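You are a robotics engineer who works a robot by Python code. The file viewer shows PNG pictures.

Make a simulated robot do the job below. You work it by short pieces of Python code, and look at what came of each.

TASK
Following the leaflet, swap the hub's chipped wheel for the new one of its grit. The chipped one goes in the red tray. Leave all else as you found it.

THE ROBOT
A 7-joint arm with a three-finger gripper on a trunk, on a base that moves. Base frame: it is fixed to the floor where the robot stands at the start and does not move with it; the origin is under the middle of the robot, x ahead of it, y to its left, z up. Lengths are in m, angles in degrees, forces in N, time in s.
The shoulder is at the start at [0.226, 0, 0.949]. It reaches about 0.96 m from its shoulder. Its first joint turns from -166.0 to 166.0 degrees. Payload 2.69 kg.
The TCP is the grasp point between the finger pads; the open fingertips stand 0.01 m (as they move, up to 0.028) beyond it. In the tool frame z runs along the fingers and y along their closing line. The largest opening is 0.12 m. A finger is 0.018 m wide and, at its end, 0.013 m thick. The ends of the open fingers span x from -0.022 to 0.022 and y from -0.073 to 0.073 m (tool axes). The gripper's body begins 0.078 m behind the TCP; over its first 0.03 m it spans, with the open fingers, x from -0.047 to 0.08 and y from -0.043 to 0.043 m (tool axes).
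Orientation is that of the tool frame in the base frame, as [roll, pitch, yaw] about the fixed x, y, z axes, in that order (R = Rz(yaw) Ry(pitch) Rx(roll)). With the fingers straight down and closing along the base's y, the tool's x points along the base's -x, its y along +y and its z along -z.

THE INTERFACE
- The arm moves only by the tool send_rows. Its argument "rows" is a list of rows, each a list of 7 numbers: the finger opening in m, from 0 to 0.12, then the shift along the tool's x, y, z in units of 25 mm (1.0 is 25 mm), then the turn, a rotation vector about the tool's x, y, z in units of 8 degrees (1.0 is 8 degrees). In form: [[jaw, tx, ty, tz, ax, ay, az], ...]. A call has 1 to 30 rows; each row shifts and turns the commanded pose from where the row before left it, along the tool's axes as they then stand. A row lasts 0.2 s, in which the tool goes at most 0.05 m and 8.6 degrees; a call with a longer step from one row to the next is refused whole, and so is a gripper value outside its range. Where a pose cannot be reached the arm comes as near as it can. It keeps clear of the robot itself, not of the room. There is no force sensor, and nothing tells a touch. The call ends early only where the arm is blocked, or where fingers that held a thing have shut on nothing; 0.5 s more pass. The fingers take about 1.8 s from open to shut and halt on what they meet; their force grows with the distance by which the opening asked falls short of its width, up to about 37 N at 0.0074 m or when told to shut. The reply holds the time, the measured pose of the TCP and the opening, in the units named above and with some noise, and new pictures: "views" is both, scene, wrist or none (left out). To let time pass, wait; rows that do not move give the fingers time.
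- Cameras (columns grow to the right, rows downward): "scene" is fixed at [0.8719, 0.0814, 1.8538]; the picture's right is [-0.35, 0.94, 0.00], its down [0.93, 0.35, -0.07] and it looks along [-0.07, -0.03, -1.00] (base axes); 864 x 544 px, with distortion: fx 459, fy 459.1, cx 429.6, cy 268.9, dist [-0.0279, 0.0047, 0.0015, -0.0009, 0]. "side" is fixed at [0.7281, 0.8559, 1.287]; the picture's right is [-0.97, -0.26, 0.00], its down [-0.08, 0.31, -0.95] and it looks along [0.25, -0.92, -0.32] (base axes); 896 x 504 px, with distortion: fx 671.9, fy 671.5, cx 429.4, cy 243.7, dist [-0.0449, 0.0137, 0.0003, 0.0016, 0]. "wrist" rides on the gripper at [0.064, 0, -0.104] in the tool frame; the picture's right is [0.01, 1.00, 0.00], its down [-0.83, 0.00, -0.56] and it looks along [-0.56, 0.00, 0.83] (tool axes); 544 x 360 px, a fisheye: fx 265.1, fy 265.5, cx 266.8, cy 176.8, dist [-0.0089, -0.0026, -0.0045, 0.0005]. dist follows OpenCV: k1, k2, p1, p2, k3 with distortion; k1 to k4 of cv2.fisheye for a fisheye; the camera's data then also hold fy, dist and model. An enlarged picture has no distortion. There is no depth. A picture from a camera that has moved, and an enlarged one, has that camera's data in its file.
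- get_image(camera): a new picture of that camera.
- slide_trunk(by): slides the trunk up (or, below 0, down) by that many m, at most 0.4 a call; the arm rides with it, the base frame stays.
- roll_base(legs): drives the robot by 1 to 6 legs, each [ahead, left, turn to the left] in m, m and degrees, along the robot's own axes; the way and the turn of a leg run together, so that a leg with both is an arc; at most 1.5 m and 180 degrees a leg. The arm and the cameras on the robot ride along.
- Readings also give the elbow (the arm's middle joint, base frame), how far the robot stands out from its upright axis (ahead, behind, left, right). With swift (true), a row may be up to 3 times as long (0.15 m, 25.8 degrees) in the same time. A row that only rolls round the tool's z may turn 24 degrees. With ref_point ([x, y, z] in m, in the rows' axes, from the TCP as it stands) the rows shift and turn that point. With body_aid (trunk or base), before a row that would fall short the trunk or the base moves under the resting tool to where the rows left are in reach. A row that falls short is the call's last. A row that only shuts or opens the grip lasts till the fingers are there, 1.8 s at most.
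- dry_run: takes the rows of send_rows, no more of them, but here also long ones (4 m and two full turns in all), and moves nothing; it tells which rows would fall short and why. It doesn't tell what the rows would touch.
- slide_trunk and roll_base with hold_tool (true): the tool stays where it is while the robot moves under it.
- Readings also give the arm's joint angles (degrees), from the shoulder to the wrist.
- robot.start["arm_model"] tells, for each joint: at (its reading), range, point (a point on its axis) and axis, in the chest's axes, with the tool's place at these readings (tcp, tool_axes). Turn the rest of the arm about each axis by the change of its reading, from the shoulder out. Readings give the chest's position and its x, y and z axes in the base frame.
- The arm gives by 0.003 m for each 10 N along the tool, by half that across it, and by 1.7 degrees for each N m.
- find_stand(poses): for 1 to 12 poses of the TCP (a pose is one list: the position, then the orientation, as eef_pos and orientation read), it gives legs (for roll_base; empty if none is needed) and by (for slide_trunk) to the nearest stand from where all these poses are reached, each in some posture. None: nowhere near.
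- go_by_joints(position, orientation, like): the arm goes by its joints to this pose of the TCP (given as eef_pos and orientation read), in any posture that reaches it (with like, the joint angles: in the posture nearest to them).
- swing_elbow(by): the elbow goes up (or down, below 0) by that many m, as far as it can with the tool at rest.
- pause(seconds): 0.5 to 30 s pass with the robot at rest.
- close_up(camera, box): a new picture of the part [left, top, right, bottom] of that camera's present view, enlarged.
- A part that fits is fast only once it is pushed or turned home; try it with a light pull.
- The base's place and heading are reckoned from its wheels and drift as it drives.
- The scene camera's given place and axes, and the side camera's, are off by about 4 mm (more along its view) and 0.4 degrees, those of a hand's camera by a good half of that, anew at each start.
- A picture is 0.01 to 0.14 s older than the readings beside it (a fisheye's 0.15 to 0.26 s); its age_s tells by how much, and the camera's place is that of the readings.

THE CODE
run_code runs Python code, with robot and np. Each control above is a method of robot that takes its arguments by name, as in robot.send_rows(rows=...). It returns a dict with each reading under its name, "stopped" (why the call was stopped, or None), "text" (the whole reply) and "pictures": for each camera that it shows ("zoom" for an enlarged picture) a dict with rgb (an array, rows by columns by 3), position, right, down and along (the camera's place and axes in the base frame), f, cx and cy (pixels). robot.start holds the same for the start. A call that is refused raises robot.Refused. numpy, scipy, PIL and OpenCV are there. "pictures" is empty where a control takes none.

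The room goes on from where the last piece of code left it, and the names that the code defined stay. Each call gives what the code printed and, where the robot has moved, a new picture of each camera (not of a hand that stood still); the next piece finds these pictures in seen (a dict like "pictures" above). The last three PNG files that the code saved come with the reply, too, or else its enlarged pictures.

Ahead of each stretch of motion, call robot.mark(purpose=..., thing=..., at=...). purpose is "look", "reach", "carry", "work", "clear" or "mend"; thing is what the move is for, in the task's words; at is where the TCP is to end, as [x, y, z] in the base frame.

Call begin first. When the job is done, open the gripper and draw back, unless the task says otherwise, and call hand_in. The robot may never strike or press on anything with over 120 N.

Request:
begin()

```text
The code runs in /workdir/runs/start0.
time_s: 0.0
eef_pos: [0.4924, -0.0735, 1.1093]
orientation: [179.9, 0.0, -180.0]
opening: 0.1199
joint angles: [-57.0, 122.8, 42.6, 107.6, 38.9, 115.2, 102.4]
elbow: [0.4039, 0.2311, 1.166]
trunk travel left (down, up): [-0.526, 0.087]
robot x, y, heading: [0.0008, -0.0021, -0.4]
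stands out: [0.539, 0.306, 0.306, 0.306]
chest position: [0.1261, -0.0003, 0.9494]
chest axes: [[1.0, 0.0, 0.0], [0.0, 1.0, 0.0], [0.0, 0.0, 1.0]]
at 0 s; pictures: scene, wrist, side
```

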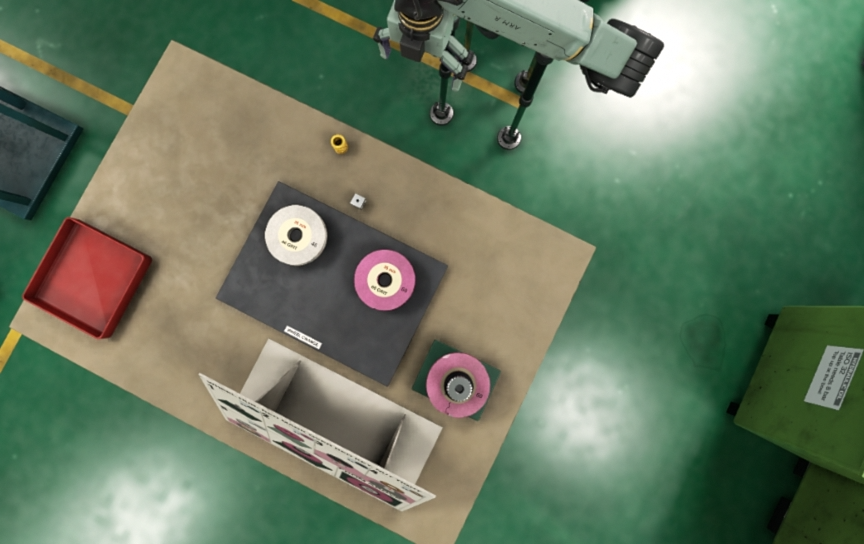

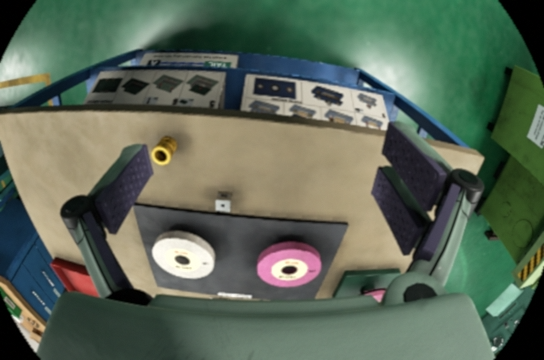

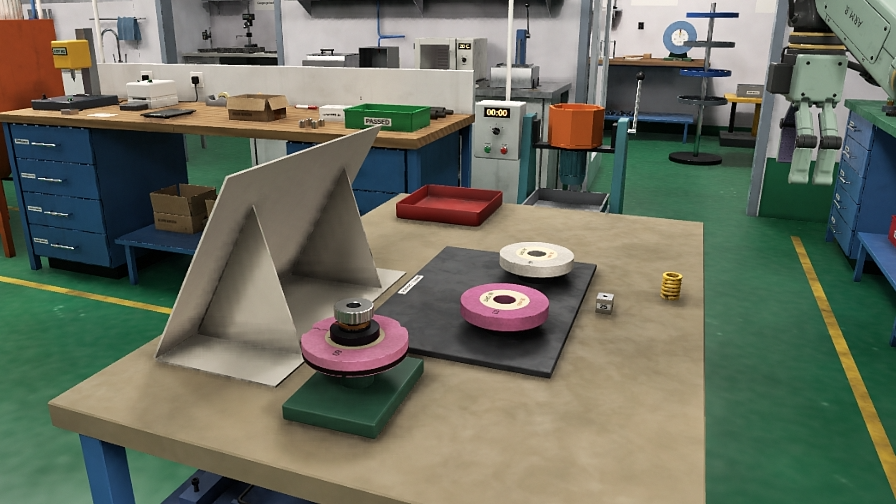

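```python
print(robot.start['text'])
print(robot.start.keys())
print(robot.start['arm_model'])
from PIL import Image
def save(r,name,key='zoom'):
    Image.fromarray(r['pictures'][key]['rgb']).save(name)
r=robot.close_up(camera='scene',box=[190,350,450,520]); save(r,'a.png'); print({k:v for k,v in r['pictures']['zoom'].items() if k!='rgb'}, r['pictures']['zoom']['rgb'].shape)
leaf=r
r=robot.close_up(camera='scene',box=[400,330,530,430]); save(r,'b.png')
r=robot.close_up(camera='side',box=[270,280,440,440]); save(r,'c.png')
```

```text
time_s: 0.0
eef_pos: [0.4924, -0.0735, 1.1093]
orientation: [179.9, 0.0, -180.0]
opening: 0.1199
joint angles: [-57.0, 122.8, 42.6, 107.6, 38.9, 115.2, 102.4]
elbow: [0.4039, 0.2311, 1.166]
trunk travel left (down, up): [-0.526, 0.087]
robot x, y, heading: [0.0008, -0.0021, -0.4]
stands out: [0.539, 0.306, 0.306, 0.306]
chest position: [0.1261, -0.0003, 0.9494]
chest axes: [[1.0, 0.0, 0.0], [0.0, 1.0, 0.0], [0.0, 0.0, 1.0]]
dict_keys(['stopped', 'text', 'time_s', 'eef_pos', 'orientation', 'opening', 'joint angles', 'elbow', 'trunk travel left (down, up)', 'robot x, y, heading', 'stands out', 'chest position', 'chest axes', 'pictures', 'arm_model'])
{'at': [-56.96, 122.84, 42.6, 107.62, 38.93, 115.16, 102.38], 'range': [[-164.0, 164.0], [-66.0, 124.0], [-147.0, 147.0], [2.0, 147.0], [-164.0, 164.0], [-115.0, 115.0], [-172.0, 172.0]], 'point': [[0.1, 0.0, 0.1], [0.1, 0.0, 0.0], [0.1495, 0.0761, 0.0586], [0.2772, 0.2287, 0.2171], [0.3188, 0.1431, 0.2909], [0.3665, -0.0733, 0.395], [0.3665, -0.0733, 0.325]], 'axis': [[0.0, 0.0, -1.0], [0.8383, -0.5452, 0.0], [0.4581, 0.7043, 0.5423], [0.8172, -0.0936, -0.5687], [0.1947, -0.8839, 0.4253], [0.9766, 0.2152, 0.0], [0.0, -0.0001, -1.0]], 'slides': [False, False, False, False, False, False, False],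 'tcp': [0.3665, -0.0733, 0.1596], 'tool_axes': [[-1.0, -0.0007, 0.0], [-0.0007, 1.0, -0.0001], [0.0, -0.0001, -1.0]]}
{'position': array([0.8719, 0.0814, 1.8538]), 'right': array([-0.3535,  0.9354,  0.    ]), 'down': array([ 0.9329,  0.3526, -0.073 ]), 'along': array([-0.0683, -0.0258, -0.9973]), 'f': 1446.7, 'cx': 781.2, 'cy': -255.8, 'age_s': 0.021} (544, 864, 3)
at 0 s; pictures: a.png, b.png, c.png
```

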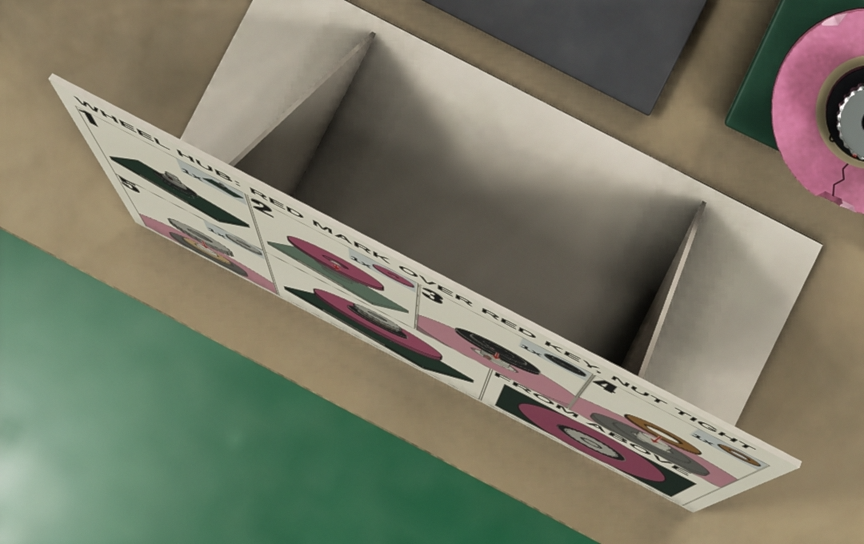

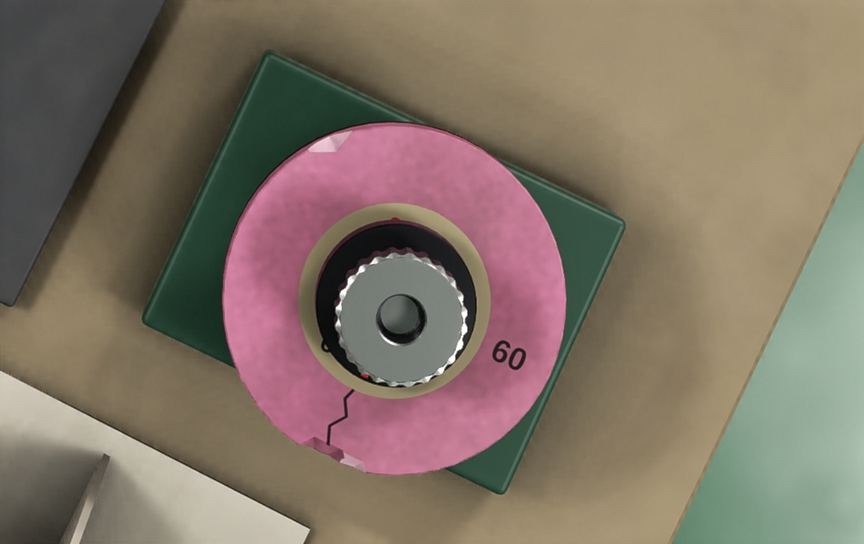

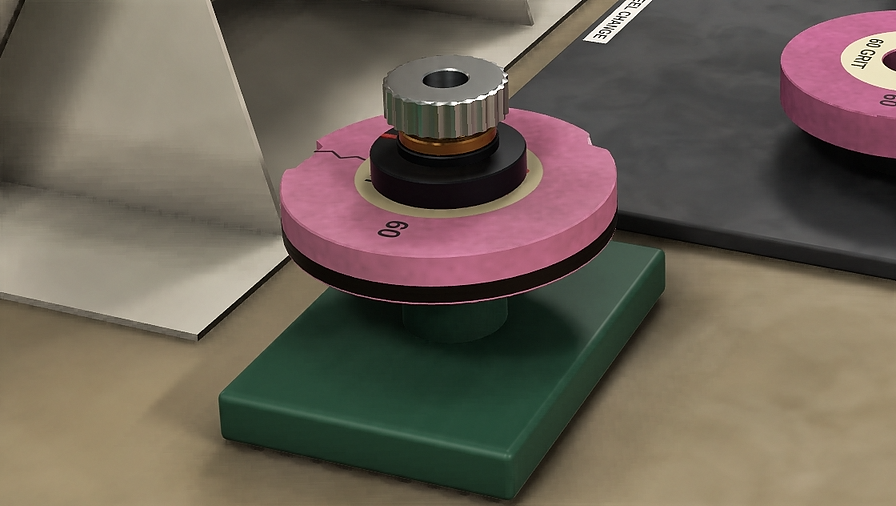

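```python
import cv2
def ray(p,u,v):
    d=np.array(p['right'])*(u-p['cx'])/p['f']+np.array(p['down'])*(v-p['cy'])/p.get('fy',p['f'])+np.array(p['along'])
    return np.array(p['position']),d/np.linalg.norm(d)
def onz(p,u,v,z):
    o,d=ray(p,u,v); return o+d*(z-o[2])/d[2]
def proj(p,X):
    X=np.asarray(X,float); d=X-np.array(p['position'])
    zz=d@np.array(p['along'])
    return np.stack([p['cx']+p['f']*(d@np.array(p['right']))/zz,p['cy']+p.get('fy',p['f'])*(d@np.array(p['down']))/zz],-1)
def tri(*rs):
    A=np.zeros((3,3));b=np.zeros(3)
    for o,d in rs:
        M=np.eye(3)-np.outer(d,d);A+=M;b+=M@o
    X=np.linalg.solve(A,b)
    return X,[float(np.linalg.norm(np.cross(X-o,d))) for o,d in rs]
def zoom(cam,box,name=None):
    r=robot.close_up(camera=cam,box=[float(b) for b in box]); p=r['pictures']['zoom']
    if name: Image.fromarray(p['rgb']).save(name)
    return p
L=leaf['pictures']['zoom']
src=np.float32([[50,77],[799,466],[692,512],[137,225]])
W,H=1800,1000
Hm=cv2.getPerspectiveTransform(np.float32([[0,0],[W,0],[W,H],[0,H]]),src)
uu,vv=np.meshgrid(np.arange(W),np.arange(H))
pts=cv2.perspectiveTransform(np.stack([uu,vv],-1).reshape(-1,1,2).astype(np.float32),Hm).reshape(H,W,2)
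xn=(pts[...,0]-L['cx'])/L['f']; yn=(pts[...,1]-L['cy'])/L['f']
acc=np.zeros((H,W,3));wt=np.zeros((H,W))
for cx,cy in [(230,400),(265,420),(300,440),(340,460),(375,475),(405,490)]:
  for k in range(2):
    p=zoom('scene',[cx-50+k*0.37,cy-31+k*0.3,cx+50+k*0.37,cy+31+k*0.3])
    mx=(xn*p['f']+p['cx']).astype(np.float32);my=(yn*p['f']+p['cy']).astype(np.float32)
    im=cv2.remap(p['rgb'],mx,my,cv2.INTER_CUBIC)
    m=(mx>3)&(mx<860)&(my>3)&(my<540)
    acc+=im*m[...,None];wt+=m
print(p['f'])
Image.fromarray((acc/np.maximum(wt,1)[...,None]).astype(np.uint8)).save('a.png')
p=zoom('scene',[345,240,425,320],'b.png');pn=p
p=zoom('scene',[255,195,335,275],'c.png')
```

```text
3940.6
at 0 s; pictures: a.png, b.png, c.png
```

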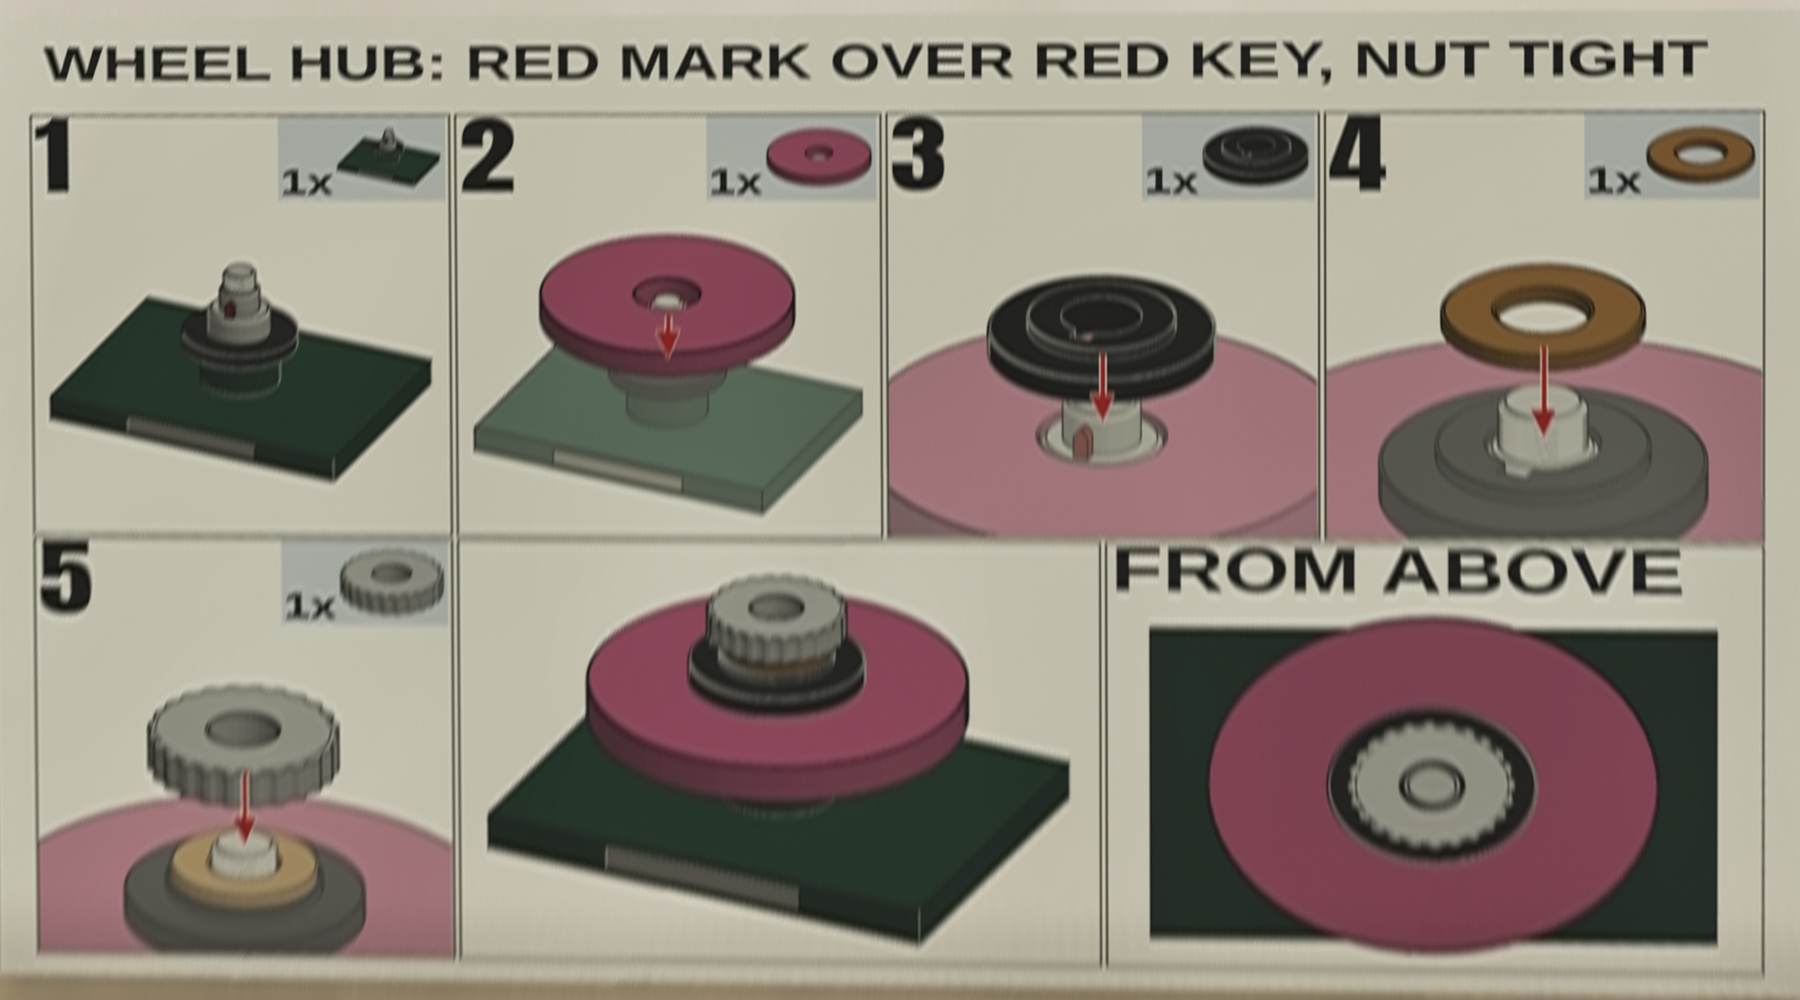

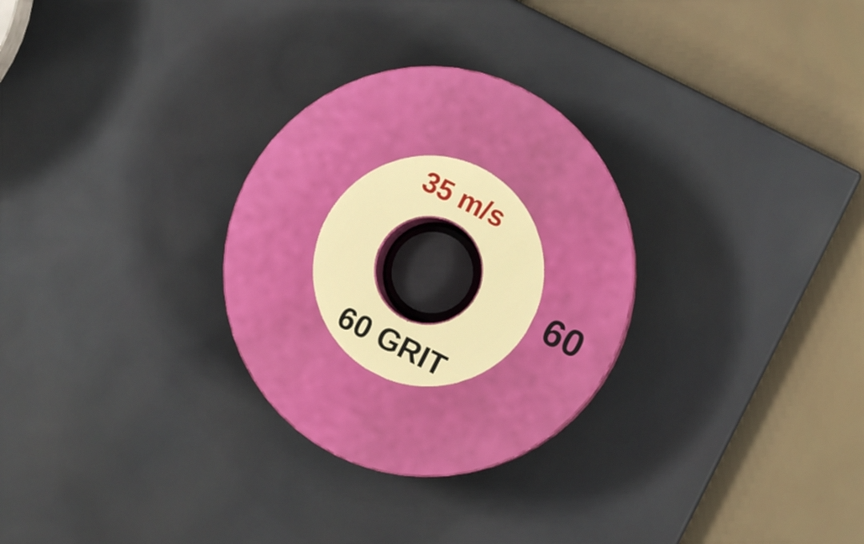

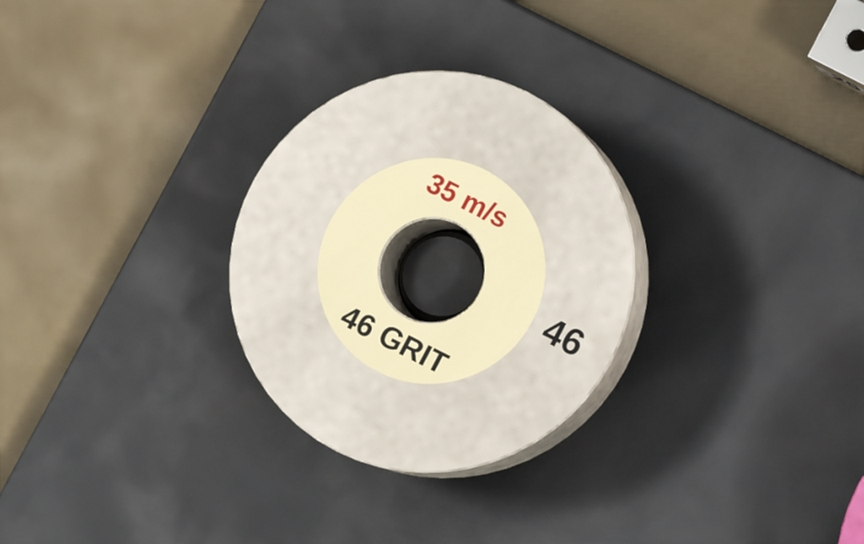

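```python
hS=zoom('scene',[415,350,505,420],'a.png')
hD=zoom('side',[290,288,420,392],'b.png')
nD=zoom('side',[445,270,565,345],'c.png')
for p in (hS,hD,nD,pn): print({k:v for k,v in p.items() if k!='rgb'}, p['rgb'].shape)
```

```text
{'position': array([0.8719, 0.0814, 1.8538]), 'right': array([-0.3535,  0.9354,  0.    ]), 'down': array([ 0.9329,  0.3526, -0.073 ]), 'along': array([-0.0683, -0.0258, -0.9973]), 'f': 3548.2, 'cx': 195.7, 'cy': -626.6, 'age_s': 0.021} (544, 864, 3)
{'position': array([0.7281, 0.8559, 1.287 ]), 'right': array([-0.9659, -0.2591,  0.    ]), 'down': array([-0.0823,  0.3067, -0.9482]), 'along': array([ 0.2457, -0.9159, -0.3176]), 'f': 3244.2, 'cx': 808.9, 'cy': -214.1, 'age_s': 0.028} (506, 896, 3)
{'position': array([0.7281, 0.8559, 1.287 ]), 'right': array([-0.9659, -0.2591,  0.    ]), 'down': array([-0.0823,  0.3067, -0.9482]), 'along': array([ 0.2457, -0.9159, -0.3176]), 'f': 4514.4, 'cx': -60.6, 'cy': -176.7, 'age_s': 0.028} (506, 896, 3)
{'position': array([0.8719, 0.0814, 1.8538]), 'right': array([-0.3535,  0.9354,  0.    ]), 'down': array([ 0.9329,  0.3526, -0.073 ]), 'along': array([-0.0683, -0.0258, -0.9973]), 'f': 3119.5, 'cx': 735.1, 'cy': 196.5, 'age_s': 0.021} (544, 864, 3)
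at 0 s; pictures: a.png, b.png, c.png
```

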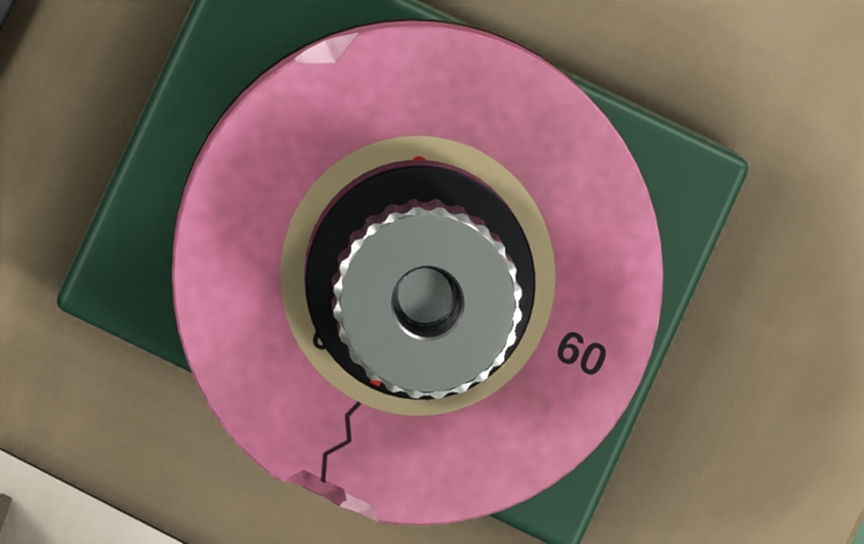

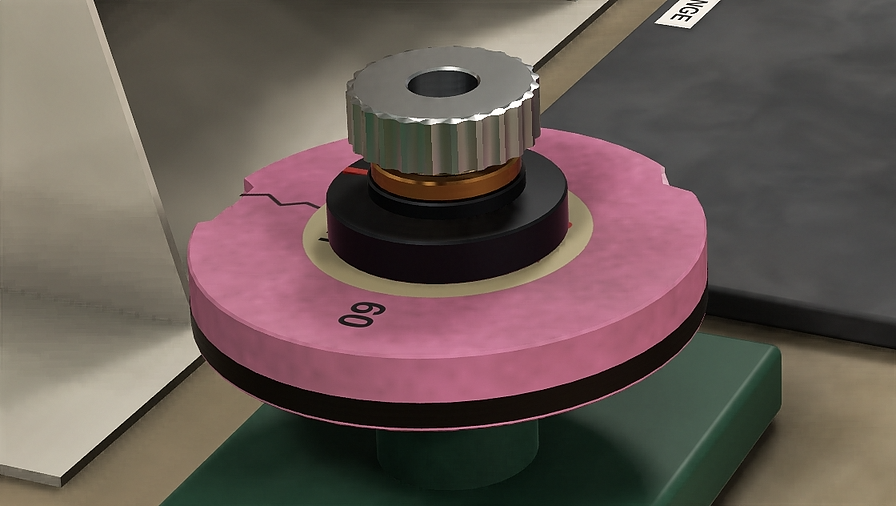

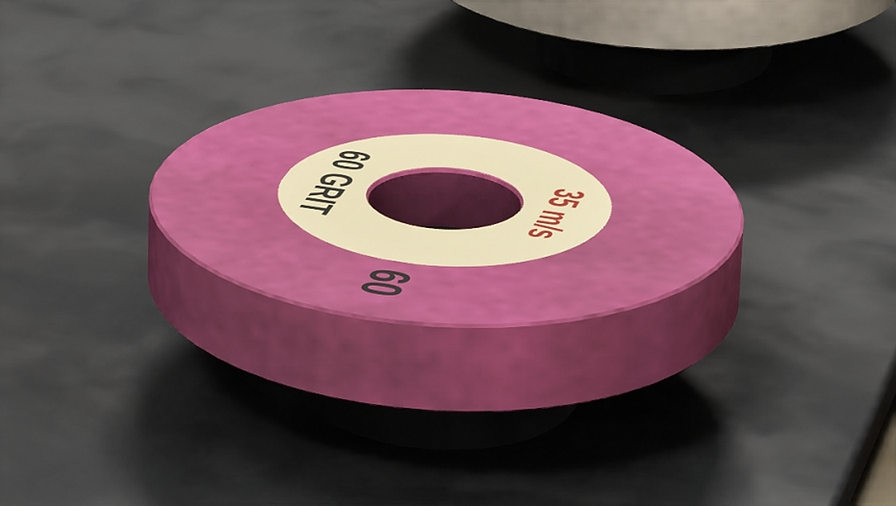

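```python
np.set_printoptions(precision=4,suppress=True)
print('nut top',tri(ray(hS,427.5,303),ray(hD,443.5,82)))
print('old wheel top',tri(ray(hS,418,276),ray(hD,448,233)))
print('old 60',tri(ray(hS,581,353),ray(hD,362,315)))
print('new top',tri(ray(pn,428.5,270.5),ray(nD,445,198)))
print('new 60',tri(ray(pn,563,338),ray(nD,385,283)))
X,_=tri(ray(pn,428.5,270.5),ray(nD,445,198))
print('new dia',np.linalg.norm(onz(pn,223,271,X[2])-onz(pn,636,271,X[2])),'bore',np.linalg.norm(onz(pn,376,271,X[2])-onz(pn,482,271,X[2])))
print('new dia side',np.linalg.norm(onz(nD,149,200,X[2])-onz(nD,744,215,X[2])))
X,_=tri(ray(hS,418,276),ray(hD,448,233))
print('old dia',np.linalg.norm(onz(hS,175,276,X[2])-onz(hS,663,276,X[2])))
print('flange dia',np.linalg.norm(onz(hS,306,280,X[2]+.012)-onz(hS,535,280,X[2]+.012)))
X,_=tri(ray(hS,427.5,303),ray(hD,443.5,82))
print('nut dia',np.linalg.norm(onz(hS,333,303,X[2])-onz(hS,522,303,X[2])),np.linalg.norm(onz(hS,394,303,X[2])-onz(hS,461,303,X[2])))
sS=zoom('scene',[0,0,864,544],'a.png');sD=zoom('side',[0,0,896,504],'b.png')
sW=zoom('wrist',[100,60,460,320],'c.png')
print({k:v for k,v in sW.items() if k!='rgb'})
```

```text
nut top (array([1.0008, 0.1907, 0.9741]), [0.003690628418260884, 0.003690628418260756])
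old wheel top (array([1.0011, 0.1911, 0.9343]), [0.003827467148359491, 0.003827467148359745])
old 60 (array([1.0046, 0.2365, 0.9347]), [0.0037069690138825406, 0.0037069690138823593])
new top (array([ 0.8571, -0.0228,  0.9079]), [0.004047639234694465, 0.004047639234694795])
new 60 (array([0.862 , 0.0227, 0.9076]), [0.0038566825043450698, 0.0038566825043449553])
new dia 0.12534713134602318 bore 0.032171418698979305
new dia side 0.12486485799774748
old dia 0.12448330626881021
flange dia 0.05764829823836556
nut dia 0.046099791652469004 0.016342254183679492
{'position': array([ 0.4284, -0.0741,  1.2126]), 'right': array([-0.0048,  1.    , -0.0009]), 'down': array([0.8313, 0.0045, 0.5558]), 'along': array([ 0.5558,  0.0018, -0.8313]), 'f': 287.7, 'cx': 241.7, 'cy': 246.3, 'age_s': 0.198}
at 0 s; pictures: a.png, b.png, c.png
```

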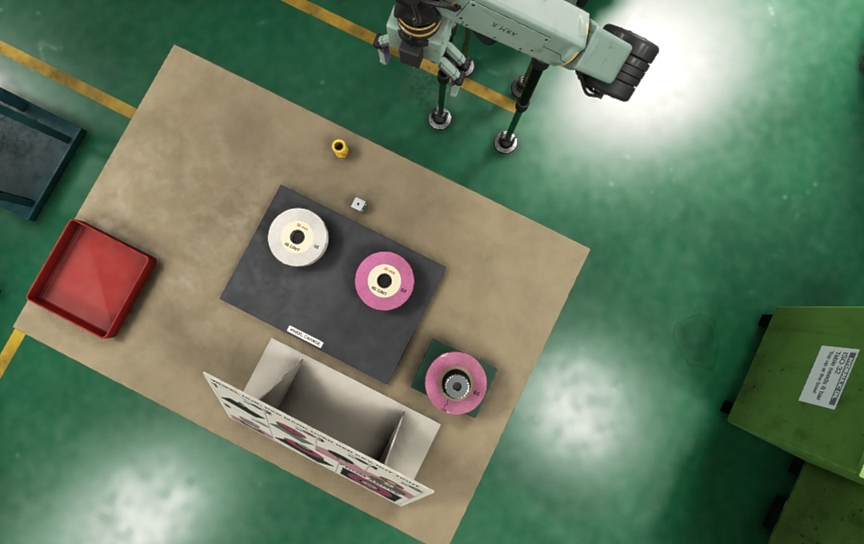

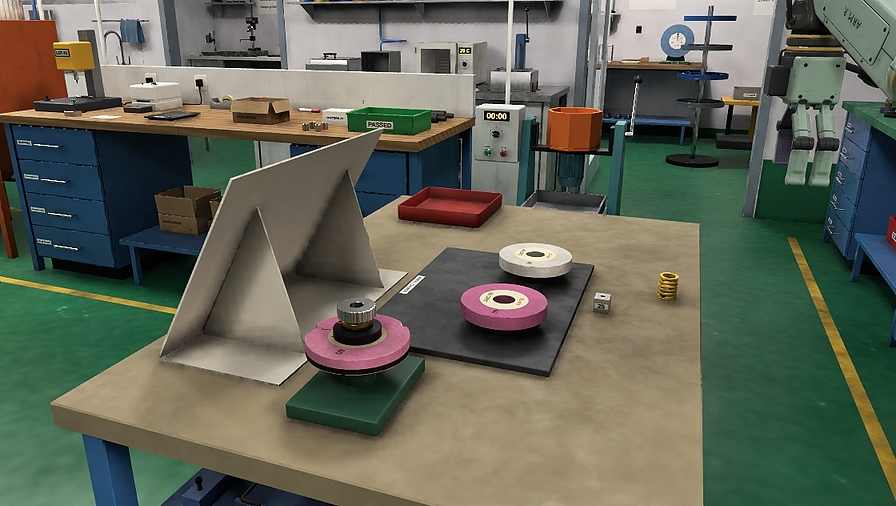

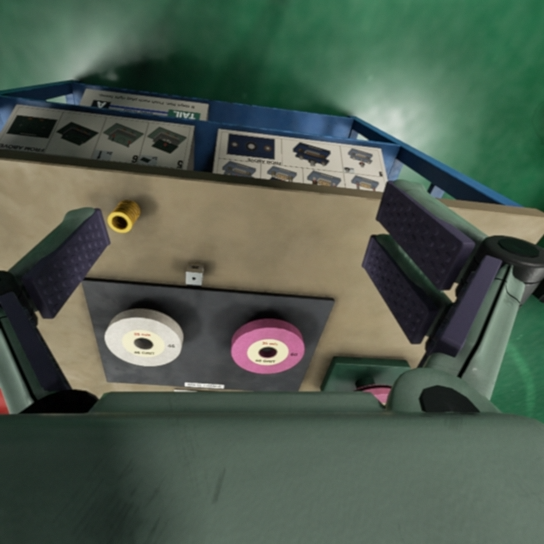

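```python
gD=zoom('side',[700,0,896,200],'a.png')
gS=zoom('scene',[350,0,520,110],'b.png')
tD=zoom('side',[385,170,515,240],'c.png')
```

```text
at 0 s; pictures: a.png, b.png, c.png
```

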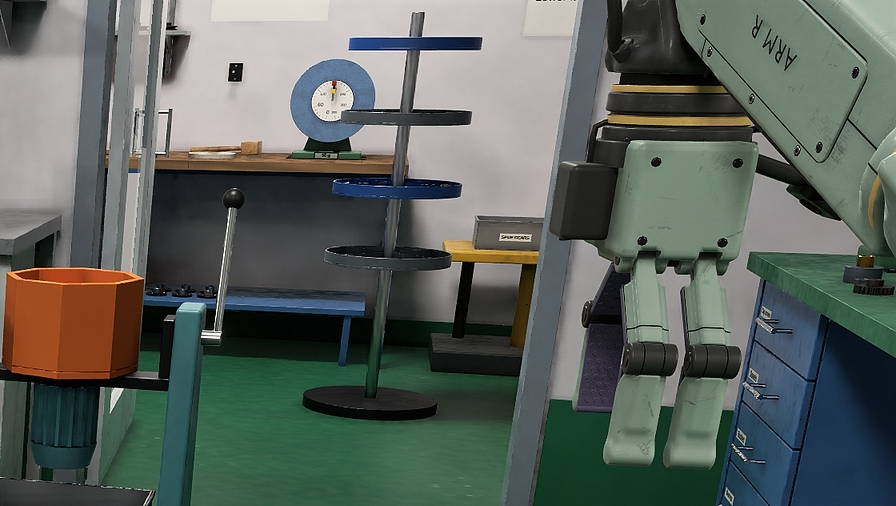

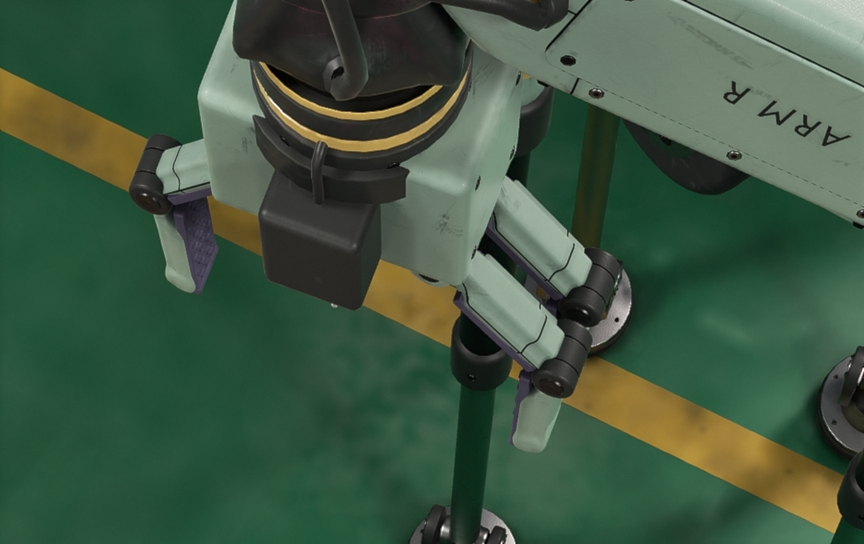

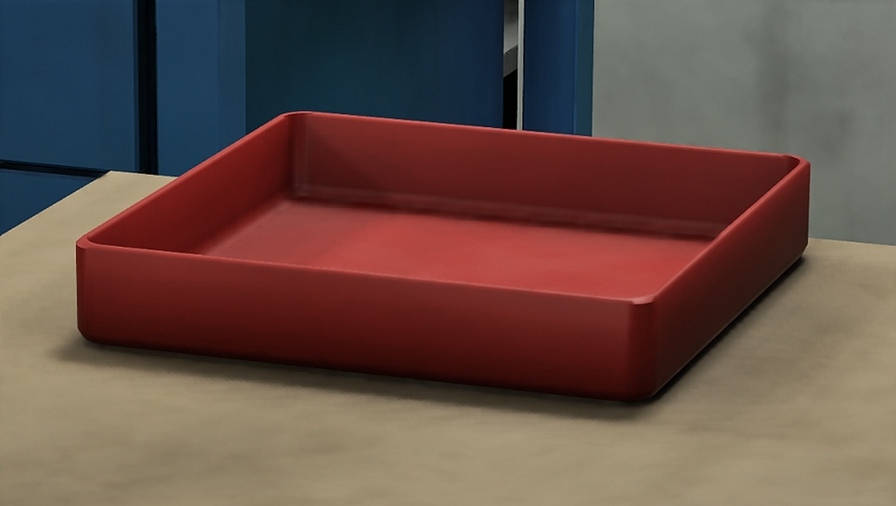

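```python
mD=zoom('side',[380,230,700,390],'a.png')
mS=zoom('scene',[200,120,470,400],'b.png')
tS=zoom('scene',[0,205,180,350],'c.png')
```

```text
at 0 s; pictures: a.png, b.png, c.png
```

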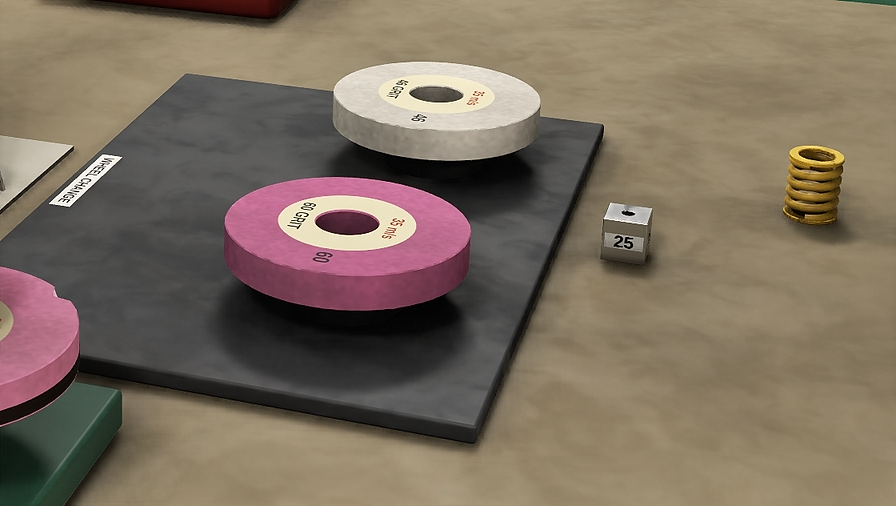

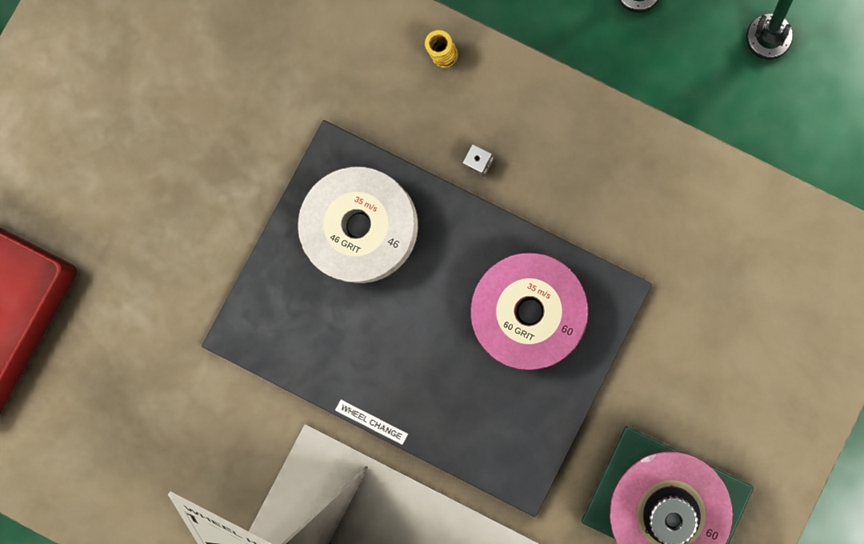

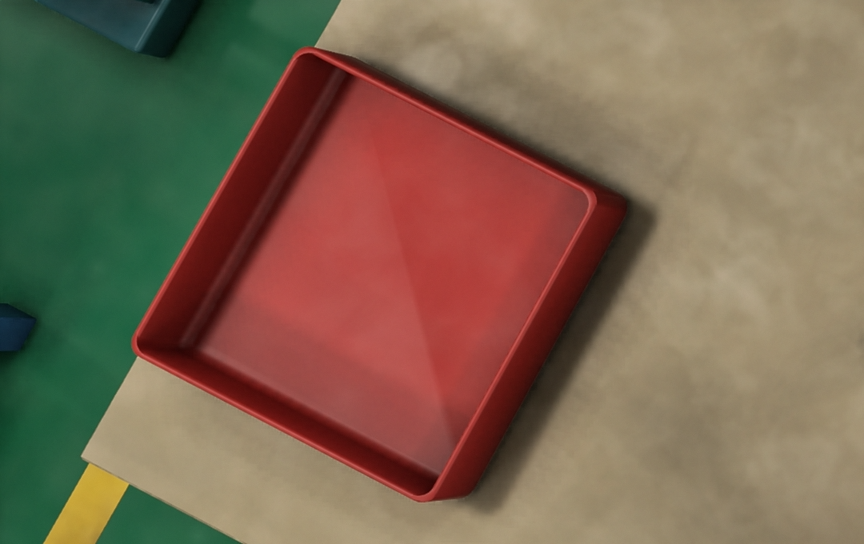

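```python
mW=zoom('wrist',[120,120,370,310],'a.png')
bD=zoom('side',[270,280,440,440],'b.png')
bS=zoom('scene',[400,330,530,430],'c.png')
print({k:v for k,v in mW.items() if k!='rgb'})
P={'mat_nr':[(mS,323.5,120.5),(mD,604,124)],
'mat_nl':[(mS,652,284),(mD,475,430)],
'mat_fr':[(mS,202,346),(mD,186,73.5)],
'cube':[(mS,477.5,158.5),(mD,628.5,212.5)],
'spring':[(mS,439,43.5),(mD,816.5,155.5)],
'white':[(mS,355.5,223.5),(mD,436,93.5)],
'pink':[(mS,529,310.5),(mD,347,222.5)],
'leaf_nr':[(mS,305,425),(mD,74,145)],
't_nr':[(sS,175,45),(sD,699,223)],
't_fr':[(tS,81,457),(tD,110,171)],
'tray_fl':[(tS,424,499),(tD,80,243)],
'tray_nl':[(tS,594,195),(tD,645,301)],
'tray_nr':[(tS,304,48),(tD,805,158)],
'tray_fr':[(tS,133,349),(tD,291,112)],
'leaf_top_r':[(L,51,75),(sD,381,128)],
'leaf_top_l':[(L,800,463),(sD,230,179)],
}
for k,v in P.items(): print(k,tri(*[ray(*a) for a in v]))
```

```text
{'position': array([ 0.4284, -0.0741,  1.2126]), 'right': array([-0.0048,  1.    , -0.0009]), 'down': array([0.8313, 0.0045, 0.5558]), 'along': array([ 0.5558,  0.0018, -0.8313]), 'f': 473.9, 'cx': 328.4, 'cy': 180.9, 'age_s': 0.198}
mat_nr (array([ 0.7358, -0.3242,  0.8649]), [0.004953687857806514, 0.00495368785780648])
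mat_nl (array([0.7791, 0.0909, 0.8613]), [0.004002052882281146, 0.004002052882281276])
mat_fr (array([ 1.022 , -0.3548,  0.8651]), [0.00404133378589015, 0.004041333785889889])
cube (array([ 0.7176, -0.1408,  0.8797]), [0.004333200276443913, 0.004333200276443824])
spring (array([ 0.6139, -0.2252,  0.8921]), [0.0041395975031607605, 0.004139597503160974])
white (array([ 0.8352, -0.2315,  0.9086]), [0.003857442575627299, 0.003857442575627274])
pink (array([ 0.8568, -0.023 ,  0.9075]), [0.0036889552176133816, 0.003688955217613455])
leaf_nr (array([ 1.063 , -0.2165,  0.8586]), [0.004656634658173939, 0.004656634658174339])
t_nr (array([ 0.5147, -0.6827,  0.8582]), [0.005070078402545296, 0.005070078402545334])
t_fr (array([ 1.2438, -0.764 ,  0.8575]), [0.004356909272086476, 0.004356909272086277])
tray_fl (array([ 1.1848, -0.5446,  0.8907]), [0.003866540148996981, 0.003866540148997113])
tray_nl (array([ 0.9919, -0.5232,  0.8905]), [0.003946477496693381, 0.0039464774966934246])
tray_nr (array([ 0.9722, -0.7123,  0.8922]), [0.00429453986667207, 0.00429453986667172])
tray_fr (array([ 1.1645, -0.7322,  0.8925]), [0.004503717397206959, 0.004503717397207236])
leaf_top_r (array([ 1.1062, -0.2217,  1.1177]), [0.0005482129729631617, 0.0005482129729634126])
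leaf_top_l (array([1.1481, 0.1955, 1.1177]), [0.0020582169270040988, 0.0020582169270040884])
at 0 s; pictures: a.png, b.png, c.png
```

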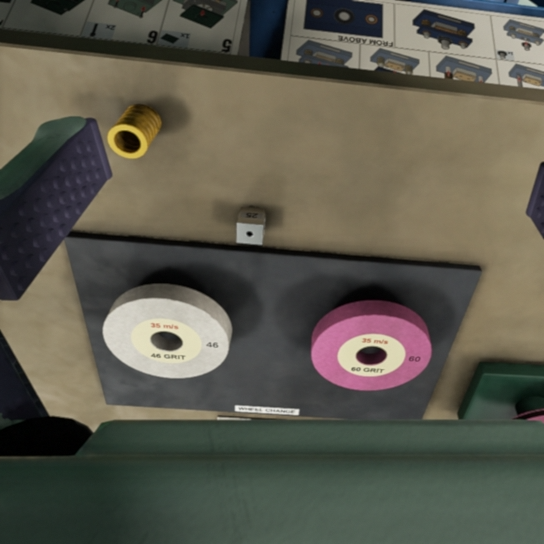

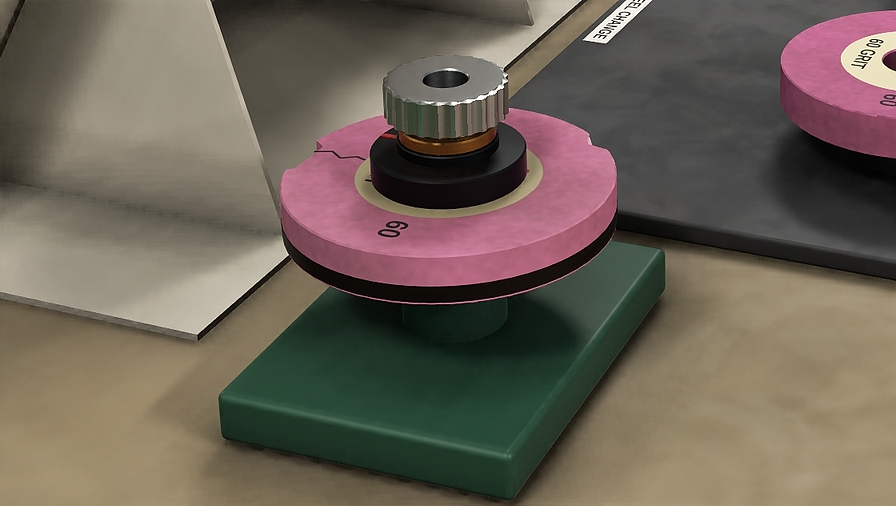

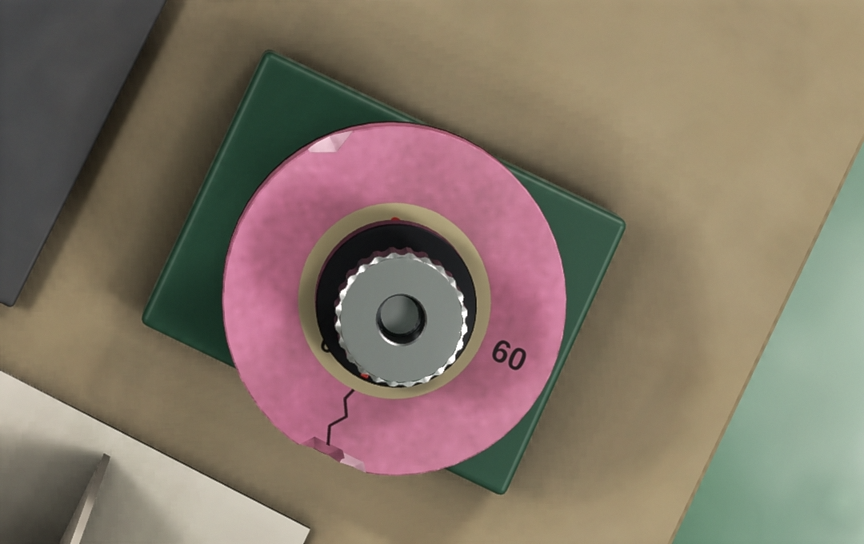

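```python
from scipy.spatial.transform import Rotation as Rot, Slerp
from scipy.optimize import least_squares
P['mat_nr'].append((mW,65,235.5));P['mat_nl'].append((mW,481,269.5));P['mat_fr'].append((mW,106,404))
P['cube'].append((mW,249.5,233.5));P['spring'].append((mW,127.5,141));P['white'].append((mW,166,341.5));P['pink']=[(pn,428.5,270.5),(nD,445,198),(mW,371.3,355.5)]
P['nut']=[(hS,427.5,303),(hD,443.5,82)];P['old60']=[(hS,581,353),(hD,362,315)];P['new60']=[(pn,563,338),(nD,385,283),(mW,414.5,358.5)]
P['oldc']=[(hS,418,276),(hD,448,231)]
P['b_nr']=[(bS,268,51),(bD,664,250)];P['b_nl']=[(bS,626,223),(bD,510,454)];P['b_fl']=[(bS,503,494),(bD,219,394)]
for k in ('leaf_top_r','leaf_top_l','t_nr'): P.pop(k)
def camof(p):
    if np.allclose(p['position'],[0.8719,0.0814,1.8538],atol=1e-3): return 0
    if np.allclose(p['position'],[0.7281,0.8559,1.287],atol=1e-3): return 1
    return 2
def corr(p,c):
    A=np.array([p['right'],p['down'],p['along']]).T
    U,_,Vt=np.linalg.svd(A);A=U@Vt
    B=A@Rot.from_rotvec(c[3:6]).as_matrix()
    q=dict(p);q['position']=np.array(p['position'])+A@c[:3];q['right'],q['down'],q['along']=B.T
    return q
keys=list(P)
X0=np.array([tri(*[ray(*a) for a in P[k]])[0] for k in keys])
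sig=np.array([.003,.003,.005,.005,.005,.005]*2+[.002,.002,.003,.003,.003,.003])
def res(x):
    C=x[:18].reshape(3,6);X=x[18:].reshape(-1,3);r=[x[:18]/sig]
    for k,Xk in zip(keys,X):
        for p,u,v in P[k]:
            s=4 if k.startswith(('tray','b_')) else 1
            r.append((proj(corr(p,C[camof(p)]),Xk)-[u,v])/s)
    D=dict(zip(keys,X))
    for a,b in [('mat_nr','mat_nl'),('mat_nr','mat_fr'),('white','pink'),('pink','new60')]: r.append([(D[a][2]-D[b][2])/.0004])
    return np.concatenate(r)
s=least_squares(res,np.r_[np.zeros(18),X0.ravel()],loss='soft_l1',x_scale=.001)
C=s.x[:18].reshape(3,6);print(C,s.cost);PX=dict(zip(keys,s.x[18:].reshape(-1,3)))
for k in keys: print(k,PX[k])
q=corr(sS,C[0]);zt=PX['t_fr'][2]
print('table',onz(q,175,45,zt),onz(q,590,249,zt),onz(q,452,540,zt))
r=robot.get_image(camera='wrist');print(r.keys(),r['text'])
AM=robot.start['arm_model']
def fk(qd,full=False):
    R=np.eye(3);t=np.zeros(3);pts=[]
    for i in range(7):
        a=np.array(AM['axis'][i]);a=a/np.linalg.norm(a);p=np.array(AM['point'][i])
        pts.append(R@p+t)
        Ri=Rot.from_rotvec(a*np.radians(qd[i]-AM['at'][i])).as_matrix()
        t=R@(p-Ri@p)+t;R=R@Ri
    out=(R@np.array(AM['tcp'])+t,R@np.array(AM['tool_axes']).T)
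    return out+(pts,) if full else out
print(fk(robot.start['joint angles']))
```

```text
[[-0.0002 -0.002   0.0003  0.0033 -0.0018  0.0009]
 [-0.0012 -0.0001 -0.0007 -0.0056 -0.0019  0.0029]
 [ 0.0001  0.0001  0.0004  0.0015  0.0016 -0.0001]] 4.827990856497518
mat_nr [ 0.734  -0.3321  0.8538]
mat_nl [0.7781 0.0875 0.8536]
mat_fr [ 1.0236 -0.3638  0.8538]
cube [ 0.7159 -0.1461  0.8709]
spring [ 0.6114 -0.2318  0.8828]
white [ 0.8348 -0.2374  0.9   ]
pink [ 0.8566 -0.0267  0.9001]
leaf_nr [ 1.0643 -0.2227  0.8486]
t_fr [ 1.2494 -0.7813  0.8425]
tray_fl [ 1.1886 -0.5563  0.8783]
tray_nl [ 0.9935 -0.5345  0.8784]
tray_nr [ 0.9738 -0.7281  0.8783]
tray_fr [ 1.1687 -0.7487  0.8784]
nut [1.0011 0.189  0.9682]
old60 [1.005  0.235  0.9288]
new60 [0.8616 0.0193 0.9001]
oldc [1.0015 0.1892 0.9286]
b_nr [0.9375 0.1162 0.867 ]
b_nl [0.9501 0.2705 0.8679]
b_fl [1.0646 0.2615 0.8676]
table [ 0.5086 -0.6996  0.8425] [0.6223 0.3806 0.8425] [1.3313 0.3081 0.8425]
dict_keys(['stopped', 'text', 'taken', 'pictures']) taken
(array([ 0.3665, -0.0729,  0.1596]), array([[-1.    , -0.001 , -0.001 ],
       [-0.001 ,  1.    , -0.0004],
       [ 0.001 , -0.0004, -1.    ]]))
at 0 s; pictures: none, as the robot has not moved
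```

```python
RNG=np.array(AM['range'])
def Rdown(a):
    # fingers down; a = direction of the tool's x in the base frame (deg)
    c,s=np.cos(np.radians(a)),np.sin(np.radians(a))
    x=np.array([c,s,0]);z=np.array([0,0,-1.]);return np.array([x,np.cross(z,x),z]).T
def Rside(az,pitch=0,two_down=True):
    a,t=np.radians(az),np.radians(pitch)
    z=np.array([np.cos(a)*np.cos(t),np.sin(a)*np.cos(t),-np.sin(t)])
    up=np.array([np.cos(a)*np.sin(t),np.sin(a)*np.sin(t),np.cos(t)])
    y=-up if two_down else up
    return np.array([np.cross(y,z),y,z]).T
def ik(p,R,chest,q0):
    q0=np.clip(np.array(q0,float),RNG[:,0]+.1,RNG[:,1]-.1)
    def f(q):
        pp,RR=fk(q);return np.r_[(pp+chest-p)*1000,Rot.from_matrix(RR@R.T).as_rotvec()*300,(q-q0)*0.01]
    s=least_squares(f,q0,bounds=(RNG[:,0],RNG[:,1]));return s.x,np.linalg.norm(s.fun[:6])
q0=np.array(robot.start['joint angles'])
for bx,by,tz in [(0.2,0,0.08),(0.2,-0.05,0.08),(0.2,0,0)]:
    ch=np.array([0.126+bx,by,0.949+tz]);print('---',bx,by,tz);q=q0
    for nm,p,R in [('nut hi',[1,.19,1.05],Rdown(180)),('nut',[1,.19,.98],Rdown(180)),('mat1',[.99,0.02,.885],Rdown(180)),('mat3',[.96,-.14,.885],Rdown(180)),
      ('old',[.94,.19,.92],Rside(0,0)),('oldT',[.94,.19,.92],Rside(0,0,False)),('tray',[1.05,-.6,.90],Rside(-50,30)),('tray',[1.03,-.58,.90],Rside(-50,55)),('new',[.826,.026,.9],Rside(-60,12)),('new',[.81,.012,.9],Rside(-40,12)),('hub',[.954,.228,.92],Rside(-40,0))]:
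        q,e=ik(np.array(p),R,ch,q);print(nm,q.round(0),round(e,1),(fk(q,True)[2][3]+ch).round(3))
```

```text
--- 0.2 0 0.08
nut hi [-51. 110.  78.  61.  78. 110. 166.] 0.0 [0.665 0.239 1.158]
nut [-54. 104.  80.  69.  80. 104. 163.] 0.0 [0.658 0.261 1.123]
mat1 [-46.  98.  85.  87.  83.  96. 138.] 0.0 [0.699 0.231 1.081]
mat3 [-31.  99.  85.  90.  81.  95. 120.] 0.0 [0.749 0.152 1.087]
old [-78.   8.  46. 133. 138.  53. 111.] 0.0 [0.466 0.069 0.676]
oldT [-97. 106.  95. 135. 164.  36. 172.] 106.0 [0.417 0.348 1.126]
tray [ 16.  76.  66.  58. 137.  46.  65.] 0.0 [ 0.757 -0.126  0.956]
tray [ 27.  86.  60.  36. 122.  69.  81.] 0.0 [ 0.733 -0.191  1.022]
new [-41.  13.   2. 129.  91. 104. 129.] 0.0 [0.514 0.074 0.686]
new [-40.  -0.   3. 147. 107.  93. 123.] 0.0 [0.452 0.02  0.669]
hub [-44.  29.  -5.  98.  93.  90. 143.] 0.0 [0.572 0.145 0.732]
--- 0.2 -0.05 0.08
nut hi [-51. 104.  69.  56.  89. 115. 172.] 3.3 [0.67  0.197 1.131]
nut [-54.  98.  71.  63.  91. 110. 169.] 0.0 [0.662 0.217 1.091]
mat1 [-49.  89.  75.  86.  92. 105. 144.] 0.0 [0.689 0.199 1.031]
mat3 [-36.  89.  76.  92.  90. 104. 123.] 0.0 [0.739 0.132 1.032]
old [-77.  13.  40. 127. 130.  53. 115.] 0.0 [0.471 0.047 0.684]
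oldT [-101.  107.   97.  129.  164.   27.  172.] 109.1 [0.394 0.296 1.129]
tray [  6.  75.  69.  70. 137.  48.  63.] 0.0 [ 0.77  -0.122  0.945]
tray [ 15.  84.  65.  54. 119.  72.  75.] 0.0 [ 0.765 -0.175  1.004]
new [-53.  17.  10. 123.  86. 106. 131.] 0.0 [0.515 0.058 0.695]
new [-54.   4.   9. 141. 100.  97. 125.] 0.0 [ 0.467 -0.003  0.673]
hub [-52.  34.   2.  89.  89.  90. 147.] 0.0 [0.569 0.133 0.752]
--- 0.2 0 0
nut hi [-45. 118.  80.  47.  75. 115. 172.] 3.1 [0.674 0.198 1.122]
nut [-51. 112.  81.  59.  75. 109. 167.] 0.0 [0.663 0.233 1.09 ]
mat1 [-45. 107.  83.  82.  74.  99. 141.] 0.0 [0.694 0.218 1.056]
mat3 [-30. 108.  84.  85.  72.  97. 123.] 0.0 [0.738 0.14  1.066]
old [-76.  24.  46. 135. 142.  58.  92.] 0.0 [0.491 0.157 0.63 ]
oldT [-101.  107.   88.  136.  164.   34.  172.] 68.3 [0.394 0.344 1.058]
tray [ 17.  83.  64.  57. 132.  51.  67.] 0.0 [ 0.761 -0.133  0.922]
tray [ 32.  95.  58.  25. 120.  73.  86.] 0.0 [ 0.714 -0.213  0.999]
new [-39.  25.   0. 131.  87. 104. 115.] 0.0 [0.568 0.114 0.636]
new [-38.  17.   0. 147. 104.  98. 106.] 8.0 [0.534 0.084 0.614]
hub [-42.  37.  -7. 100.  95.  92. 133.] 0.0 [0.605 0.166 0.682]
at 0 s; pictures: none, as the robot has not moved
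```

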